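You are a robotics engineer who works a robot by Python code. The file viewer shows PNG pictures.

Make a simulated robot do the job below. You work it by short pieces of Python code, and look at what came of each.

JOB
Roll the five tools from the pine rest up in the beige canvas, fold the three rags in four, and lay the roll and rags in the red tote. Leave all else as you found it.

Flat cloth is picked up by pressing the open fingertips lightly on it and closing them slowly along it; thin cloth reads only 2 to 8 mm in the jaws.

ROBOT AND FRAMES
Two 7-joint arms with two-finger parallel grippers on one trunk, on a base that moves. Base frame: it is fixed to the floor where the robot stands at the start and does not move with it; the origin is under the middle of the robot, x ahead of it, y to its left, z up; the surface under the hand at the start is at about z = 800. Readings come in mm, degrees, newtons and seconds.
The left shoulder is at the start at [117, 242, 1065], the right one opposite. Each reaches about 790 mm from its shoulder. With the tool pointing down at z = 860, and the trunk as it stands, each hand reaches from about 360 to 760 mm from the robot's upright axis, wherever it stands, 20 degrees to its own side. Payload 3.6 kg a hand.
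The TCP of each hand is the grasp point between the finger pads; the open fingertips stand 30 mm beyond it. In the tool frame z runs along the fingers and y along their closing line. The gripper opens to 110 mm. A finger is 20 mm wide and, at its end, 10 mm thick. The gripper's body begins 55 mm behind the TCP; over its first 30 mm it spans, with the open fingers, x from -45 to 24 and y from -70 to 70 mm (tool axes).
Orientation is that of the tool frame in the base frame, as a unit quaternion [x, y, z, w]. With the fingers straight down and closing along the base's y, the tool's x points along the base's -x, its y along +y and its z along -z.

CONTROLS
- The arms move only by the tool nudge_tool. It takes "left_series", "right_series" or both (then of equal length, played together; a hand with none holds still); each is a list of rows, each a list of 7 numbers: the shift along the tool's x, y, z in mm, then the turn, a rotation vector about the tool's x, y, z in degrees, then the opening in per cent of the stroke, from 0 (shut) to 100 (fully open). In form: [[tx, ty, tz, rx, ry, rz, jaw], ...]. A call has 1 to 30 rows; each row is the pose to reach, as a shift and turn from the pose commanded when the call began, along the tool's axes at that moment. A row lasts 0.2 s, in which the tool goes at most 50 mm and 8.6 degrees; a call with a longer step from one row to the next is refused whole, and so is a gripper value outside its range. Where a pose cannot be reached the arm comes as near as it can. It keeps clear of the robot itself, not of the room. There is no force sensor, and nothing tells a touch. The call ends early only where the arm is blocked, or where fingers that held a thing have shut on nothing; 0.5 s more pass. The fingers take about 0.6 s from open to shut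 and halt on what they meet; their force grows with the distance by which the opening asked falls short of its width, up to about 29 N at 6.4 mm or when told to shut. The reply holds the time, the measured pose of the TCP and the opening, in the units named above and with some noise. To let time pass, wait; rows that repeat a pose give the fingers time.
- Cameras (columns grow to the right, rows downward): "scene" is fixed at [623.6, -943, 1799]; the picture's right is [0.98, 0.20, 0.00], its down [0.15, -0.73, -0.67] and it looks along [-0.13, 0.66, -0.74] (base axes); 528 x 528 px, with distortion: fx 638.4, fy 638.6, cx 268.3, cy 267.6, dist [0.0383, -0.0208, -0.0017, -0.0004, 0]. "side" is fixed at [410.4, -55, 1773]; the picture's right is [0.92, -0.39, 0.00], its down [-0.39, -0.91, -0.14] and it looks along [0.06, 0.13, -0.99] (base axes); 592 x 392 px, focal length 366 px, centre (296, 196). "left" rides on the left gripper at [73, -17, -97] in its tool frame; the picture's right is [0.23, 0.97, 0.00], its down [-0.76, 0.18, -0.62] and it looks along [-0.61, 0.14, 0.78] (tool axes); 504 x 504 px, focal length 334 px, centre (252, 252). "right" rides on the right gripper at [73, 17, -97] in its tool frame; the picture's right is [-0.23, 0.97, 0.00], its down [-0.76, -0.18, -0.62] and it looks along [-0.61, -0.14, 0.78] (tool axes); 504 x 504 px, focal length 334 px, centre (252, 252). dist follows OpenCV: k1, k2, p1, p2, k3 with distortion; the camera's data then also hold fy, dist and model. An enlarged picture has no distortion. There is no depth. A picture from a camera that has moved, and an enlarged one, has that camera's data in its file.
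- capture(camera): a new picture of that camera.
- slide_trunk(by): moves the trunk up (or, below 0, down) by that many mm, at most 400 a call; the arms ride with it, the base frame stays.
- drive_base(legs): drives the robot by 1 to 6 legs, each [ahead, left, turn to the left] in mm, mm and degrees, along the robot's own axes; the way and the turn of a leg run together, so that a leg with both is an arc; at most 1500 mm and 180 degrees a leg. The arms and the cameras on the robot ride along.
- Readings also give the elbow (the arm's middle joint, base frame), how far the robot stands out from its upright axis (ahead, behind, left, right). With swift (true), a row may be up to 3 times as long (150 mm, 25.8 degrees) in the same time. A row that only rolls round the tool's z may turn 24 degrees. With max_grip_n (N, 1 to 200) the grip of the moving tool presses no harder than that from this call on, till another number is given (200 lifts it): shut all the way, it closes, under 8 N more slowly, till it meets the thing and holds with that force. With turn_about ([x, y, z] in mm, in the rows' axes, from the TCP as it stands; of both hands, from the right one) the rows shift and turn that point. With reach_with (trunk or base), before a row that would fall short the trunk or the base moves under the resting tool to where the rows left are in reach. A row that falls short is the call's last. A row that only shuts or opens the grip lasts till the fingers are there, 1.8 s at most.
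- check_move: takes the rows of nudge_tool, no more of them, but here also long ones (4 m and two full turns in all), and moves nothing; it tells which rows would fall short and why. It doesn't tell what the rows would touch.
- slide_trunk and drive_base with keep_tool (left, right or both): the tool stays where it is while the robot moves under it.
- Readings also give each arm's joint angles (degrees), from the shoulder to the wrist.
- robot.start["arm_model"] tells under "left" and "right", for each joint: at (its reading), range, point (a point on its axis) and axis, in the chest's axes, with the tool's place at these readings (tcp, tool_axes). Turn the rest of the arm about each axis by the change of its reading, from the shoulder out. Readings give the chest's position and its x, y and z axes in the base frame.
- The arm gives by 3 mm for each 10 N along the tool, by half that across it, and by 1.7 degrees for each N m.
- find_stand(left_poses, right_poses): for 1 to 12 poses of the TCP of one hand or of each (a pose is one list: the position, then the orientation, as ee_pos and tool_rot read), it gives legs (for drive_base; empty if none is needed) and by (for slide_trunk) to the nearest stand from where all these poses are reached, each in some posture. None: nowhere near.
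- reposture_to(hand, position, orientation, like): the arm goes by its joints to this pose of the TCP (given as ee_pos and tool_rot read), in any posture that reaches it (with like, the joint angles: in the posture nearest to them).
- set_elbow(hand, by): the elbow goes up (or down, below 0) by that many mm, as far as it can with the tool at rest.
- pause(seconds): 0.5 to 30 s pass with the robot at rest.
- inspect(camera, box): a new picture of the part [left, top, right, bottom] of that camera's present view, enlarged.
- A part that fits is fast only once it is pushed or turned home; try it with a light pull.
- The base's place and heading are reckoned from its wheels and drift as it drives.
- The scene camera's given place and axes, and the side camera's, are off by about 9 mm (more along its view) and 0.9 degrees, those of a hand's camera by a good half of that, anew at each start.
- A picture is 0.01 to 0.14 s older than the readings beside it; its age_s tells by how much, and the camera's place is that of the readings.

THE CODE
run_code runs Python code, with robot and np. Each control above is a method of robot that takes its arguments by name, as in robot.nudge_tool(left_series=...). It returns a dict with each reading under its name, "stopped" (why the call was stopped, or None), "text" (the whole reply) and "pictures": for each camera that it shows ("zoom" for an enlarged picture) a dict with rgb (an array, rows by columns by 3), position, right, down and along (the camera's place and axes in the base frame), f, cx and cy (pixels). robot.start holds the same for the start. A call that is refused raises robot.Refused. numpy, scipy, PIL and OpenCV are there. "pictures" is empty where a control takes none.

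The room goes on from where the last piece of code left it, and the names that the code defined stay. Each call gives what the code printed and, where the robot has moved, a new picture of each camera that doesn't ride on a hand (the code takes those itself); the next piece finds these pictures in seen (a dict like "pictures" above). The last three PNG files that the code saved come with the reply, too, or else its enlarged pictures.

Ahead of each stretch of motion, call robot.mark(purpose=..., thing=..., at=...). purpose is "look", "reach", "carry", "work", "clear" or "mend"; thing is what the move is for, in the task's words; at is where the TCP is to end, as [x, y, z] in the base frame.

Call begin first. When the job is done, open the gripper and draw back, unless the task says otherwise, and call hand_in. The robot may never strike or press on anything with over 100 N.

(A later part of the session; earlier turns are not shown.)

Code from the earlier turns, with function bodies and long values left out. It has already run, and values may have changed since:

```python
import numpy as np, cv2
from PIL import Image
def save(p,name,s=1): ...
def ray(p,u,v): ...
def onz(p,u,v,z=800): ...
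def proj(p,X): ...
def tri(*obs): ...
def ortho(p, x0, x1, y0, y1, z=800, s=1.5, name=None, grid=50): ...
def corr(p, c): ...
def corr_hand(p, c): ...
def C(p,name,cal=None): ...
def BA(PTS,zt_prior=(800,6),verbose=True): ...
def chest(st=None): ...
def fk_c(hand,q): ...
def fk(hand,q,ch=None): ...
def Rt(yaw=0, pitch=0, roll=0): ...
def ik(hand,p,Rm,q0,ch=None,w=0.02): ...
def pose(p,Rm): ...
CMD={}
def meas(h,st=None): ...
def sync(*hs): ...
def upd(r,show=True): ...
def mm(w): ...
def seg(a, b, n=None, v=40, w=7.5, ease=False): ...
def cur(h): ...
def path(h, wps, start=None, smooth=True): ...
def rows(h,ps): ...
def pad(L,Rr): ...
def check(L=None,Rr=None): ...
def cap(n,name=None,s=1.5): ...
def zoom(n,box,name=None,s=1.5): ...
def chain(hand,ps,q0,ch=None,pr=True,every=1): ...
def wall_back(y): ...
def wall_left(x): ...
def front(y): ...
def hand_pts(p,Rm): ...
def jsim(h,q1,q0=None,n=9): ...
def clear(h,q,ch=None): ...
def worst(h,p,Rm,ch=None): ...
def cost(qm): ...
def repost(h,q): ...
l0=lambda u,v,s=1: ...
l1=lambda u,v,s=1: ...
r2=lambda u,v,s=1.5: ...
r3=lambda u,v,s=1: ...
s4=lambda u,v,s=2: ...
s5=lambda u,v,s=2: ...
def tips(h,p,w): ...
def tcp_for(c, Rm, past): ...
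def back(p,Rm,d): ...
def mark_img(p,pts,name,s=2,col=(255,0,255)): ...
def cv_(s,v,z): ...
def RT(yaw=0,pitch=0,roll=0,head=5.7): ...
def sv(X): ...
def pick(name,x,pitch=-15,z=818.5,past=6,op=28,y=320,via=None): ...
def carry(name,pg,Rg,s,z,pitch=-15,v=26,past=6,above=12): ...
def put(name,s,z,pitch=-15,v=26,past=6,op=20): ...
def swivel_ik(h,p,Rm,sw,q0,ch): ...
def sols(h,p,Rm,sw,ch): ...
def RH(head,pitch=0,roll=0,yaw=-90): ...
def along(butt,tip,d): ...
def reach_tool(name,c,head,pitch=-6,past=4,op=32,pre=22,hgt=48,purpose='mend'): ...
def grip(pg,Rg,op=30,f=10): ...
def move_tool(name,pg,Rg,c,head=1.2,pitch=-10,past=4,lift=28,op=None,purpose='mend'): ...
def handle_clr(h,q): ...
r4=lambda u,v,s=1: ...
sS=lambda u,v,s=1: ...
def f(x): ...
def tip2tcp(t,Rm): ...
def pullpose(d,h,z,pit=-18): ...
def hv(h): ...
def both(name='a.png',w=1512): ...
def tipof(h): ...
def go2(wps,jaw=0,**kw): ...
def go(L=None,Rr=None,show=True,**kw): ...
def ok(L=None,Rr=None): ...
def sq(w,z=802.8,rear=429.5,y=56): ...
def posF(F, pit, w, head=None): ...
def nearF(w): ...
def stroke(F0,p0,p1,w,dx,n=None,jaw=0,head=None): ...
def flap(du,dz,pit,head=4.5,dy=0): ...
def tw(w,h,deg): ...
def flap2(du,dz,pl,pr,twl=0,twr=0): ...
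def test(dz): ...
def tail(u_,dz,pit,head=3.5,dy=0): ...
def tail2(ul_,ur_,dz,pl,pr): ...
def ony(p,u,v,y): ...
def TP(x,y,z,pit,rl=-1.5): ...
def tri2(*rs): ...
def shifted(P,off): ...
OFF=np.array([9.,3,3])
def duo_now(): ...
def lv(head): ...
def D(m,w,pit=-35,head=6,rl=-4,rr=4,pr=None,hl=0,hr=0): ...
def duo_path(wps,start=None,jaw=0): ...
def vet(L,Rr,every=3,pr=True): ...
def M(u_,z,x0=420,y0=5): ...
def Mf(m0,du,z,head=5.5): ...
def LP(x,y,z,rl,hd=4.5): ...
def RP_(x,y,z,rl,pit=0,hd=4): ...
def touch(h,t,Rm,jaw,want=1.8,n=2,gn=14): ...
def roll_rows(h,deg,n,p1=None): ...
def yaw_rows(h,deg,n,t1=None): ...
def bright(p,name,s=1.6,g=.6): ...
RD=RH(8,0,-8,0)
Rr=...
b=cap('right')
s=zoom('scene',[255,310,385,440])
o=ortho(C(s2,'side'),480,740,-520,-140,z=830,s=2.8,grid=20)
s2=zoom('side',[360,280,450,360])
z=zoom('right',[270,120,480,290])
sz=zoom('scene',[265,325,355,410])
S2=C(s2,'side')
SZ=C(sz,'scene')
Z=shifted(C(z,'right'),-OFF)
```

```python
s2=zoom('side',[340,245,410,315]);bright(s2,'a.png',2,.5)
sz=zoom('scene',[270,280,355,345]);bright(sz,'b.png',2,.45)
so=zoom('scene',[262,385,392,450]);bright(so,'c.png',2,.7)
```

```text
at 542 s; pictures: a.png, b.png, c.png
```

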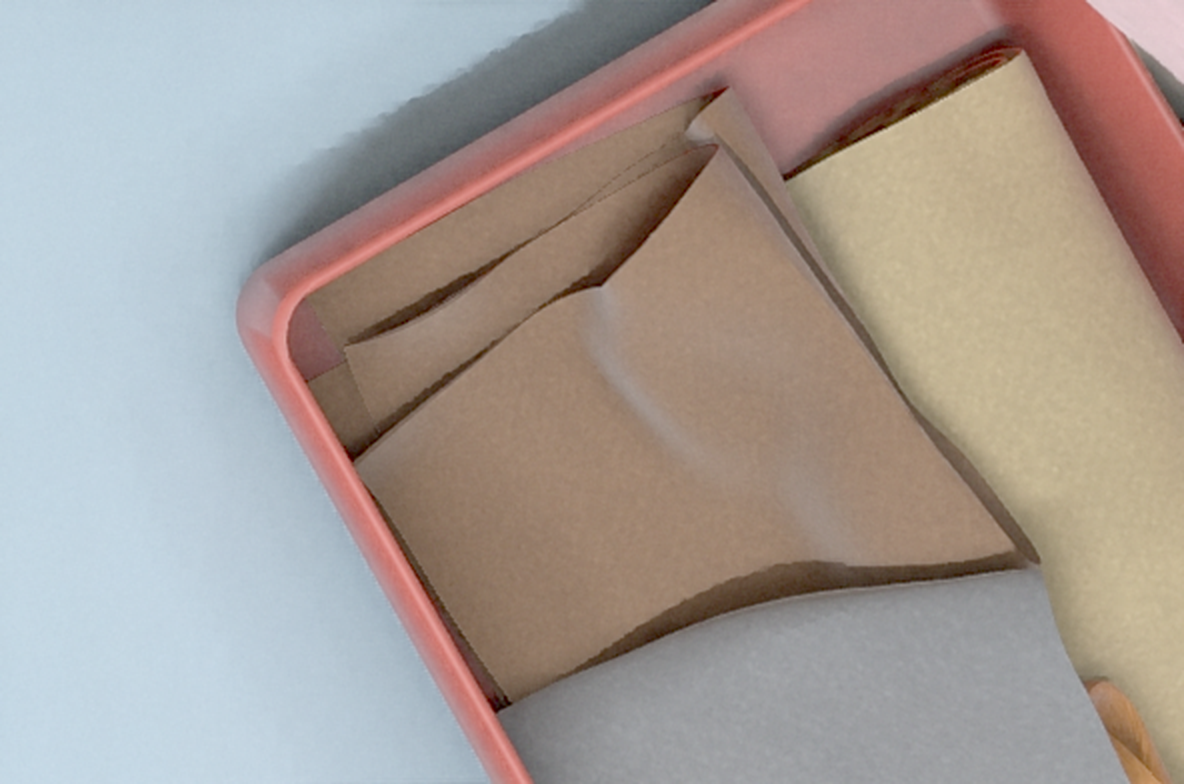

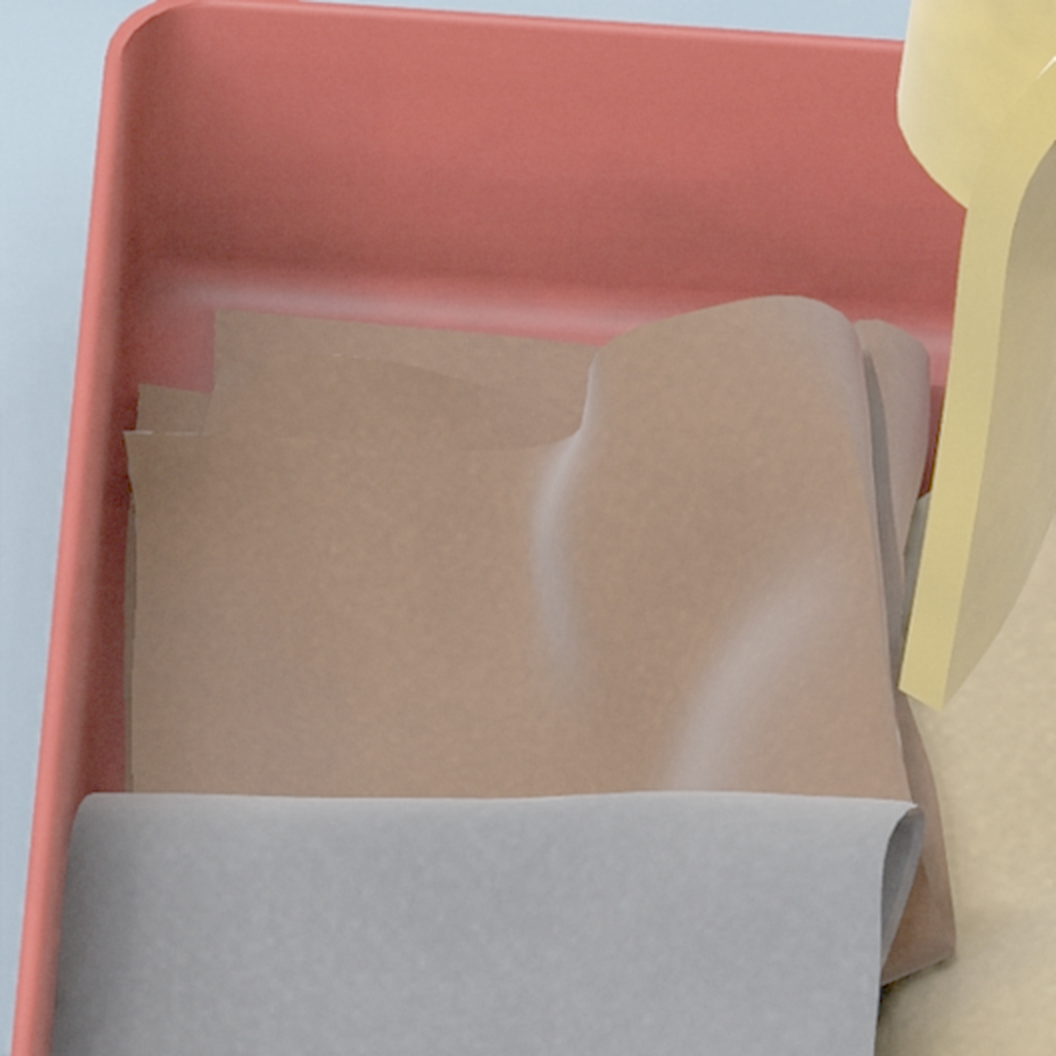

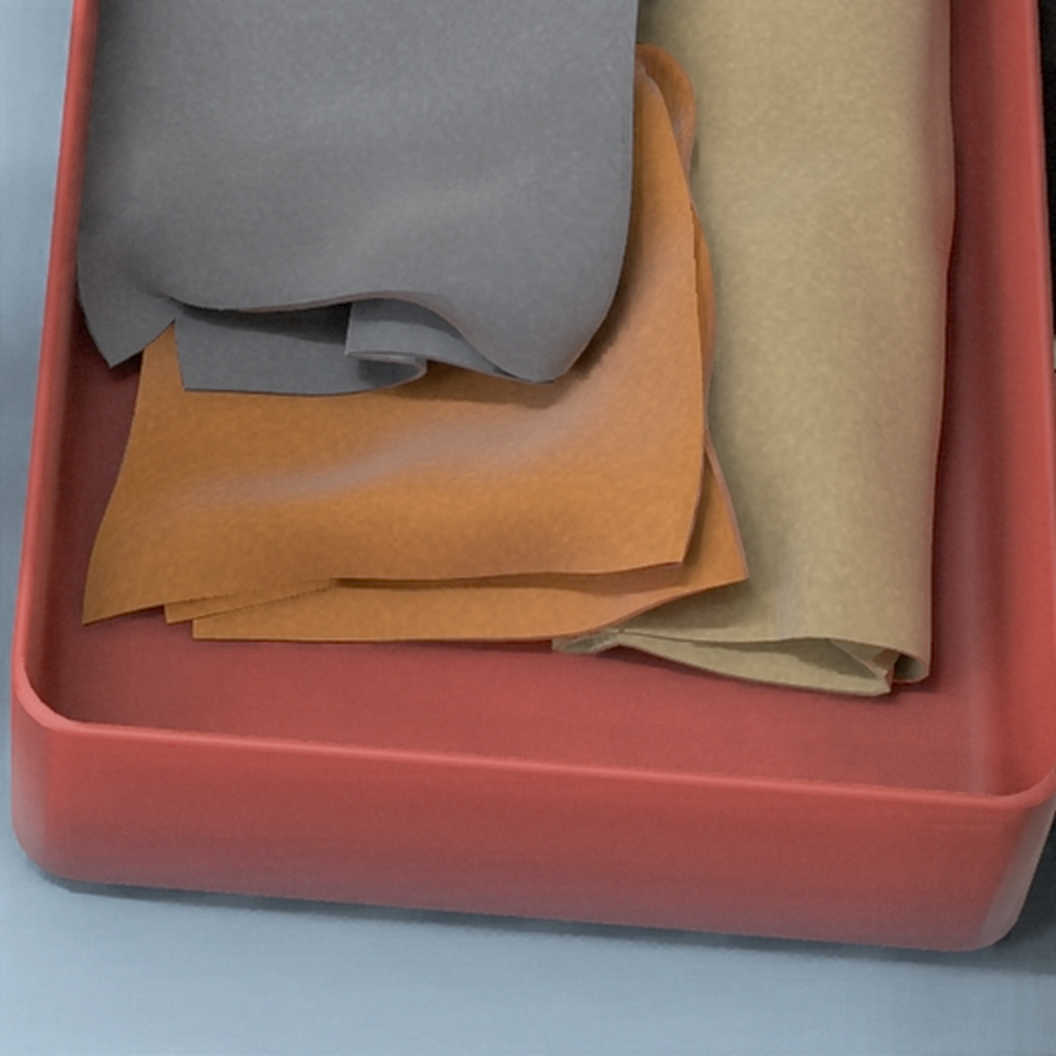

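```python
S2=C(s2,'side');SZ=C(sz,'scene')
print('top',tri2((S2,353/2,461/2),(SZ,123/2,432/2)))
print('l1',onz(SZ,139/2,384/2,805),onz(S2,305/2,381/2,805))
print('l2',onz(SZ,215/2,311/2,806),onz(S2,305/2,300/2,806))
print('l3',onz(S2,344/2,347/2,812))
print('far top',tri2((S2,717/2,146/2),(SZ,850/2,322/2)),'far low',tri2((S2,728/2,88/2),(SZ,925/2,350/2)))
SO=C(so,'scene')
for uv in[(83,625),(168,623),(194,637)]: print(onz(SO,uv[0]/2,uv[1]/2,810))
```

```text
top (array([ 505. , -212.3,  819.5]), [2.1, 2.1])
l1 [ 502.1 -192.3  805. ] [ 505.6 -193.   805. ]
l2 [ 511.4 -176.6  806. ] [ 513.1 -175.9  806. ]
l3 [ 516.4 -188.5  812. ]
far top (array([ 611.2, -178.4,  830. ]), [0.9, 0.9]) far low (array([ 622.9, -169.2,  814. ]), [0.6, 0.6])
[ 535.  -463.6  810. ]
[ 552.  -459.9  810. ]
[ 557.8 -461.9  810. ]
at 542 s; pictures: none, as the robot has not moved
```

```python
robot.mark(purpose='mend',thing='brown rag',at=[533,-198,840])
RD=RH(5,0,0,0); tD=np.array([535,-222,809.])
Rr=path('right',[(*RP_(505,-330,915,0,-8,6),12,3),(*RP_(530,-245,890,0,-2,5),0,3),(tip2tcp(tD+[0,0,40],RD),RD,0,2),(tip2tcp(tD+[0,0,8],RD),RD,0,2),(tip2tcp(tD,RD),RD,0,2)])
vet(None,Rr,every=6)
go(None,Rr,max_grip_n=14)
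ez=meas('right')[0][2]-CMD['right'][0][2]; print('ez',ez)
tD[2]+=min(0.5,max(-1.5,ez-1.8))
Rr=path('right',[(tip2tcp(tD,RD),RD,0,1),(tip2tcp(tD+23*lv(3),RD),RD,0,6)],smooth=False)
go(None,Rr,max_grip_n=14)
sz=zoom('scene',[265,275,365,375]);bright(sz,'b.png',1.8,.5)
```

```text
[485, -397, 951] e0.0 [22, 40, -22, 99, 75, -109, 58] elb [186, -523, 1104] wr [446, -401, 1137]
[532, -234, 899] e0.0 [41, 13, -37, 66, 67, -112, 64] elb [276, -375, 1101] wr [529, -234, 1090]
[535, -222, 839] e0.0 [44, 8, -41, 48, 60, -95, 53] elb [284, -344, 1106] wr [535, -222, 1029]
right max|q6| 118 max q4 99
check: every row is in reach
t 544.9 stopped None
  left [354.4  89.9 886.8] err [-1.  -0.3  1.2] ang 0.4 w 21.8 q [-3, 22, -36, 115, 12, -79, -19] elb [-5, 242, 1031]
  right [ 534.3 -222.   840.4] err [-0.7  0.   1.4] ang 0.3 w 0.0 q [44, 8, -41, 49, 61, -96, 53] elb [284, -346, 1106]
ez 1.3999999999999773
t 546.6 stopped None
  left [354.3  89.8 886.8] err [-1.1 -0.4  1.2] ang 0.4 w 21.8 q [-3, 22, -36, 115, 12, -79, -19] elb [-5, 242, 1031]
  right [ 533.1 -198.8  840.4] err [-0.7  0.2  1.8] ang 0.3 w 0.0 q [45, 5, -42, 46, 59, -95, 54] elb [287, -328, 1109]
at 547 s; pictures: scene, side, b.png
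```

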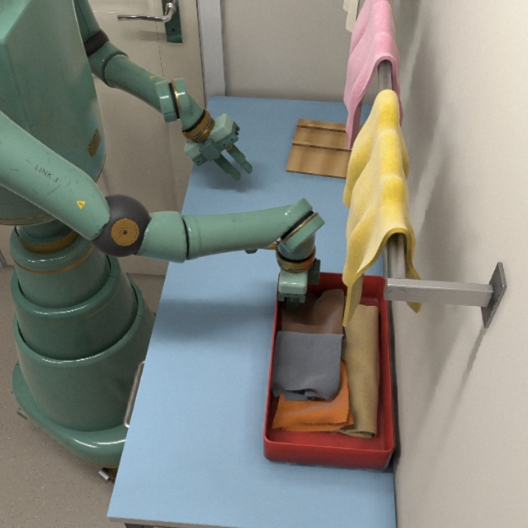

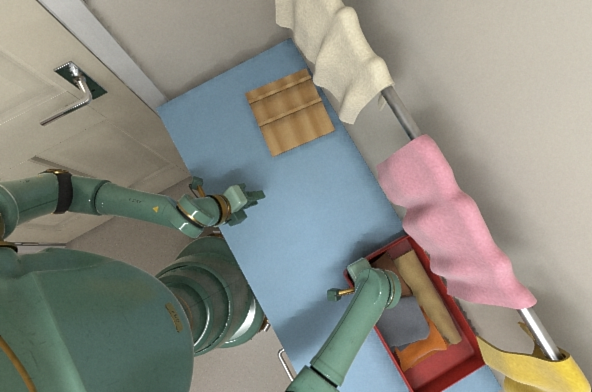

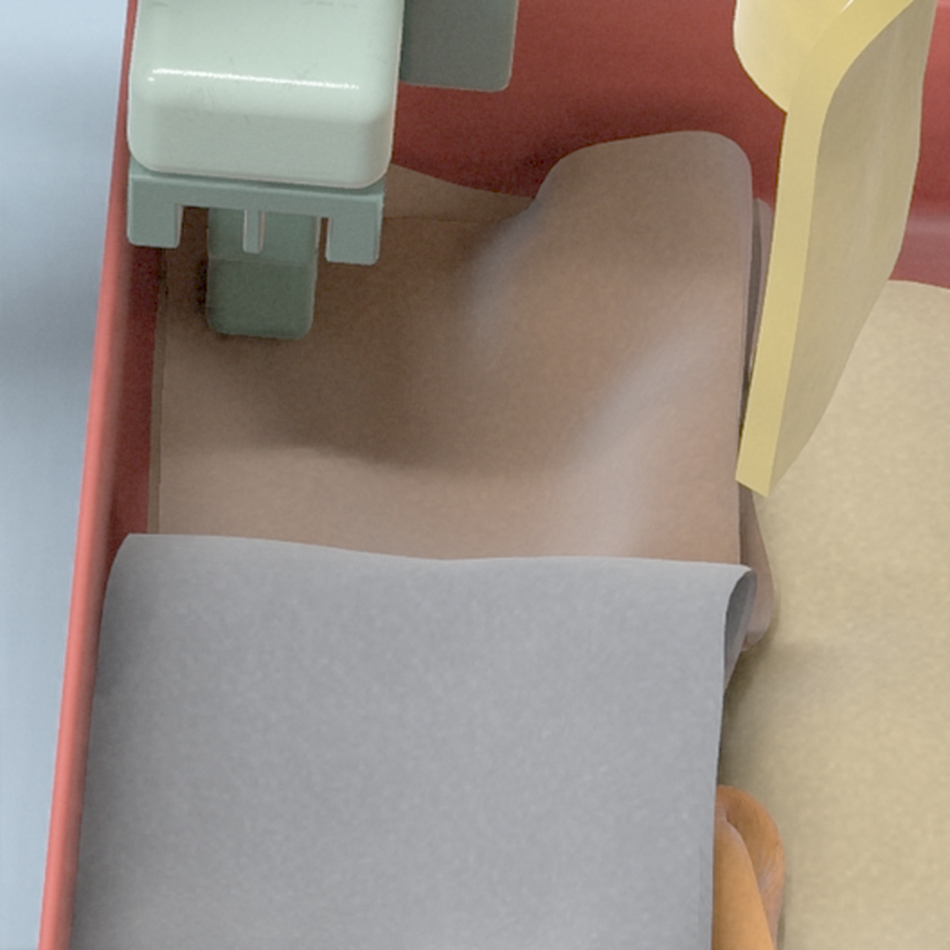

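```python
robot.mark(purpose='clear',thing='rags',at=[410,-260,985])
Rr=path('right',[(tip2tcp(tD+23*lv(3)+[1,0,30],RD),RD,0,2),(*RP_(530,-206,900,0,-3,5),16,2),(*RP_(425,-260,955,0,-28,6),70,5)])
L=path('left',[((345,110,950),RH(6,-42,-4,-90),70,len(Rr))])
vet(L,Rr,every=8)
go(L,Rr,max_grip_n=14)
robot.pause(seconds=1.5)
s2=zoom('side',[335,230,485,392]);bright(s2,'a.png',2.2,.55)
sz=zoom('scene',[255,265,405,470]);bright(sz,'b.png',2,.55)
sb=zoom('scene',[270,275,360,345]);bright(sb,'c.png',1.8,.45)
```

```text
[354, 92, 893] e0.0 [-3, 23, -35, 116, 13, -80, -19] elb [-6, 244, 1032] wr [236, 85, 1041]
[345, 110, 950] e0.0 [-5, 28, -32, 128, 18, -85, -20] elb [-17, 270, 1044] wr [218, 107, 1091]
handle 73 max|q6| 85 max q4 128
[534, -199, 854] e0.0 [45, 6, -41, 50, 61, -98, 57] elb [287, -334, 1109] wr [534, -199, 1044]
[411, -261, 981] e0.0 [14, 34, -36, 126, 52, -112, 83] elb [155, -492, 1069] wr [322, -271, 1149]
right max|q6| 120 max q4 126
check: every row is in reach
t 549.8 stopped None
  left [343.6 109.3 952. ] err [-1.4 -0.7  2. ] ang 0.3 w 69.8 q [-6, 28, -32, 129, 18, -86, -20] elb [-18, 269, 1043]
  right [ 410.4 -261.6  983.5] err [-0.6 -0.1  2. ] ang 0.2 w 70.1 q [14, 33, -35, 127, 52, -113, 82] elb [153, -490, 1066]
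at 551 s; pictures: scene, side, a.png, b.png, c.png
```

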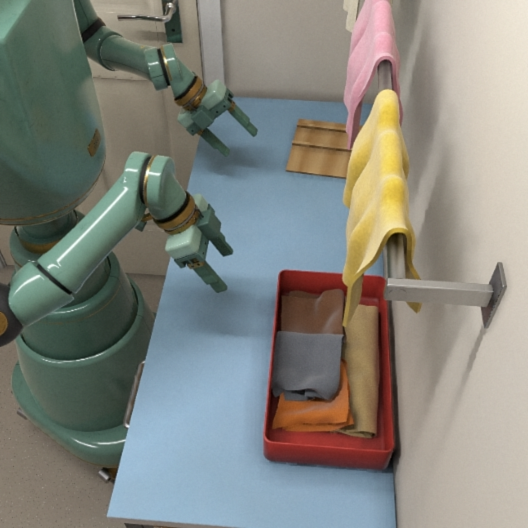

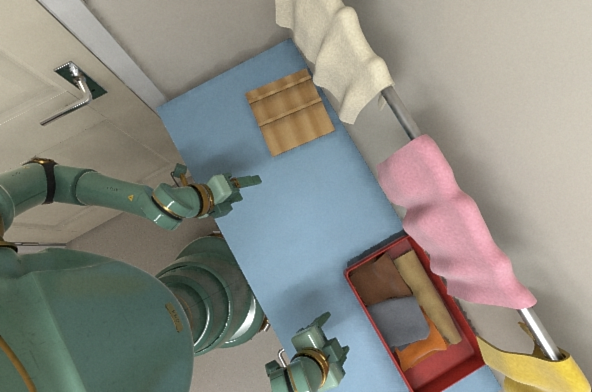

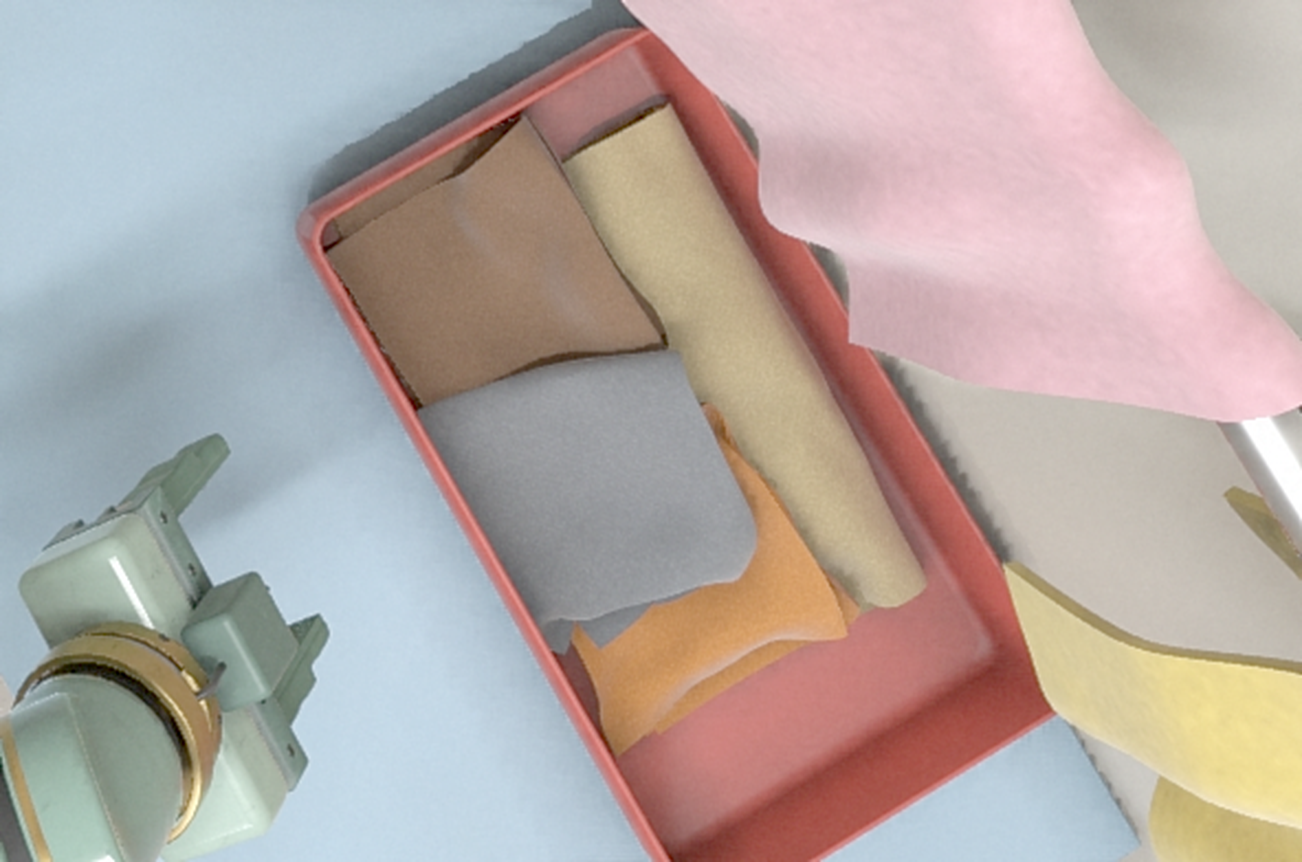

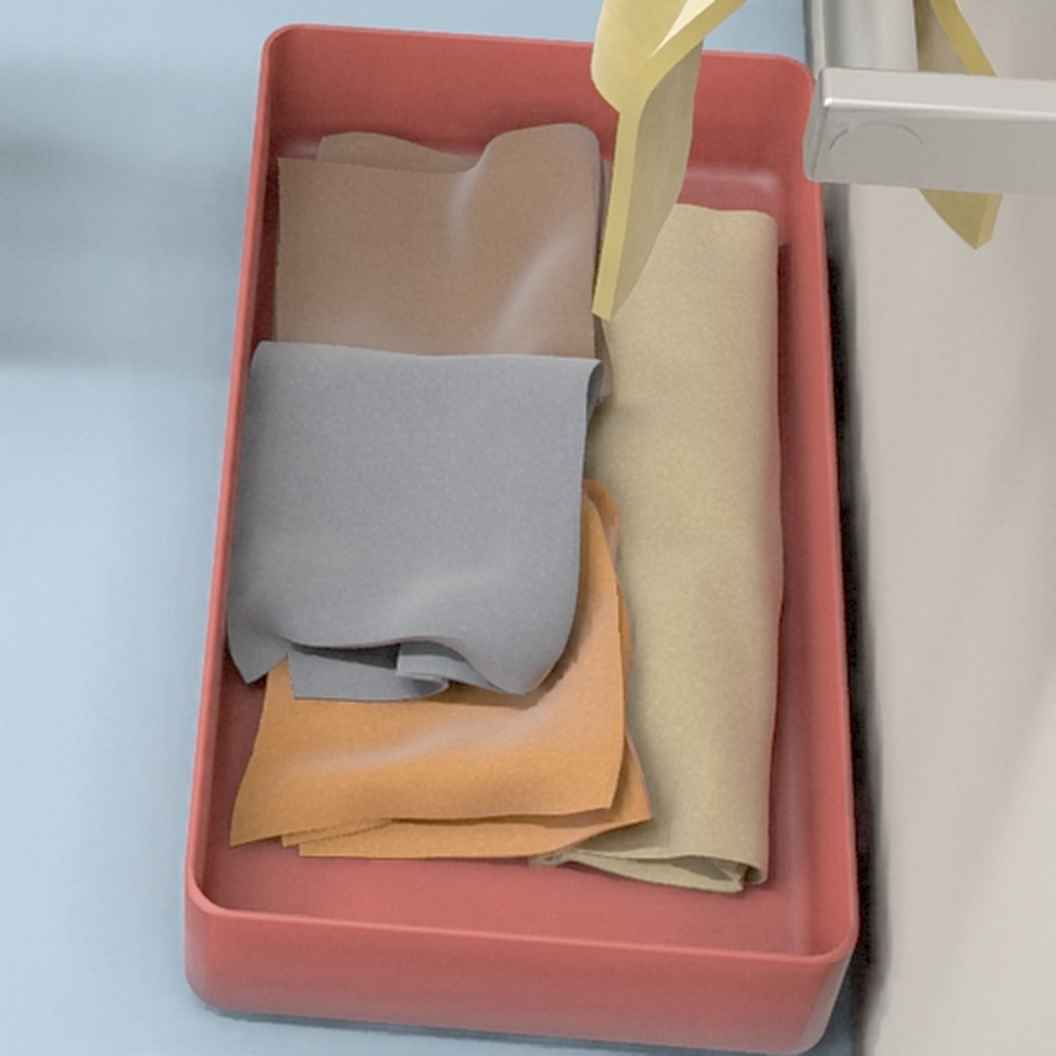

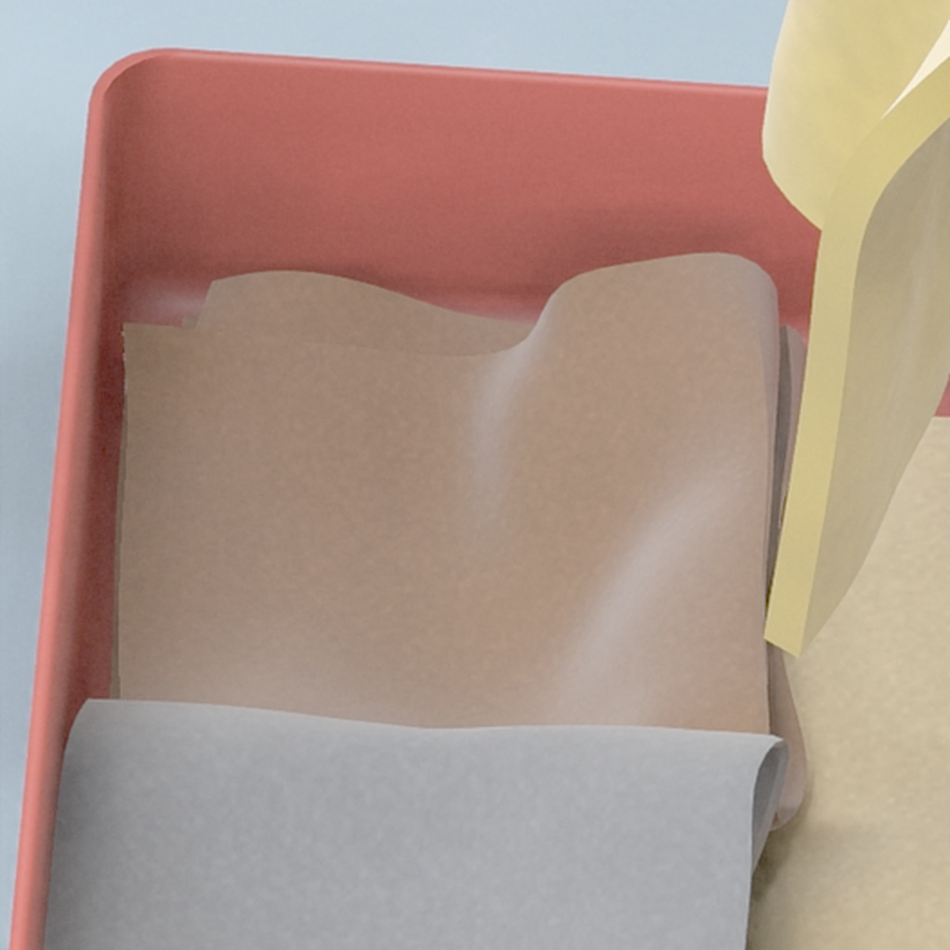

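```python
P0=robot.start['pictures']; a=cap('scene'); b=cap('side')
Image.fromarray(np.hstack([P0['scene']['rgb'],a['rgb']]).astype(np.uint8)).resize((1584,792),Image.LANCZOS).save('a.png')
Image.fromarray(np.vstack([P0['side']['rgb'],b['rgb']]).astype(np.uint8)).resize((888,1176),Image.LANCZOS).save('b.png')
r1=zoom('side',[385,240,425,275]); r2=zoom('scene',[325,410,385,450])
Image.fromarray(np.hstack([np.array(Image.fromarray(r1['rgb'].astype(np.uint8)).resize((797,528))),r2['rgb'].astype(np.uint8)])).save('c.png')
```

```text
at 551 s; pictures: a.png, b.png, c.png
```

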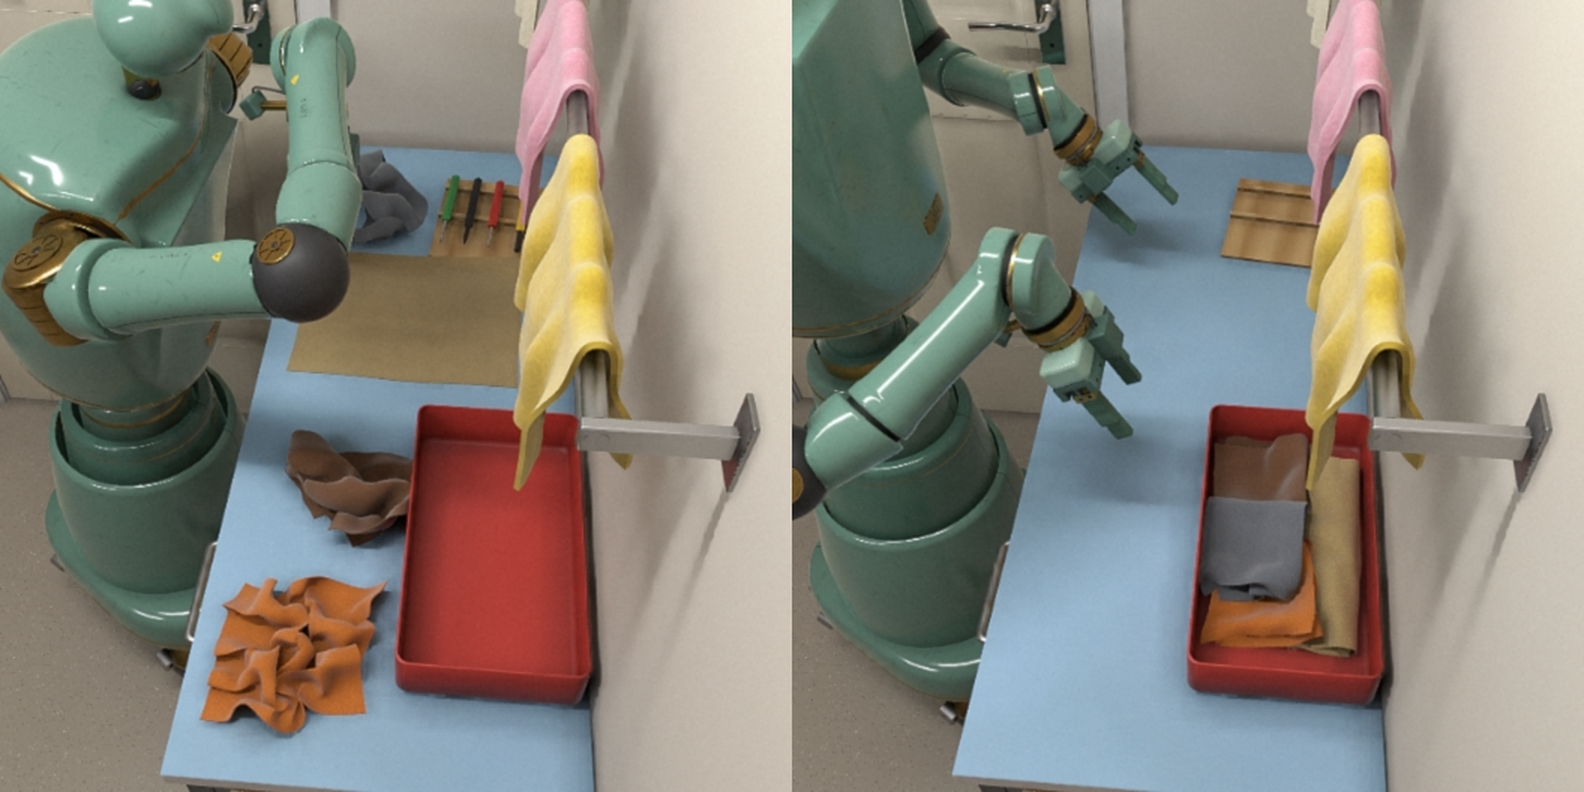

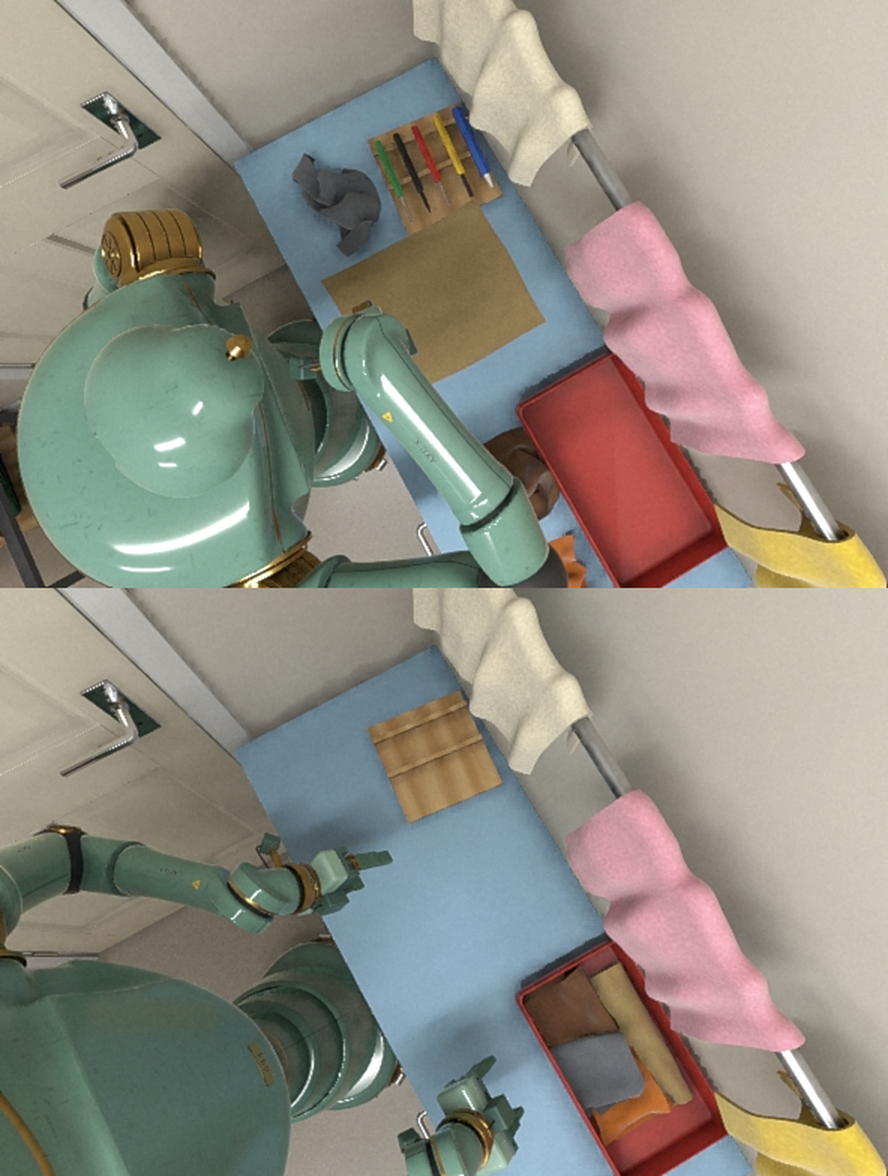

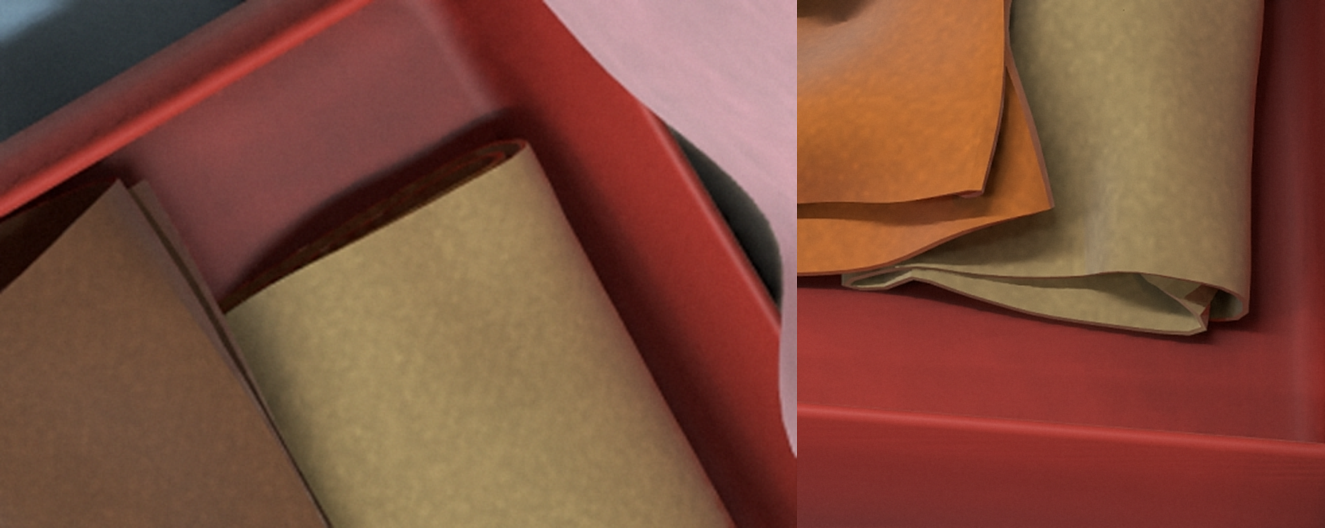

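Request:
hand_in()

```text
Handed in.
```

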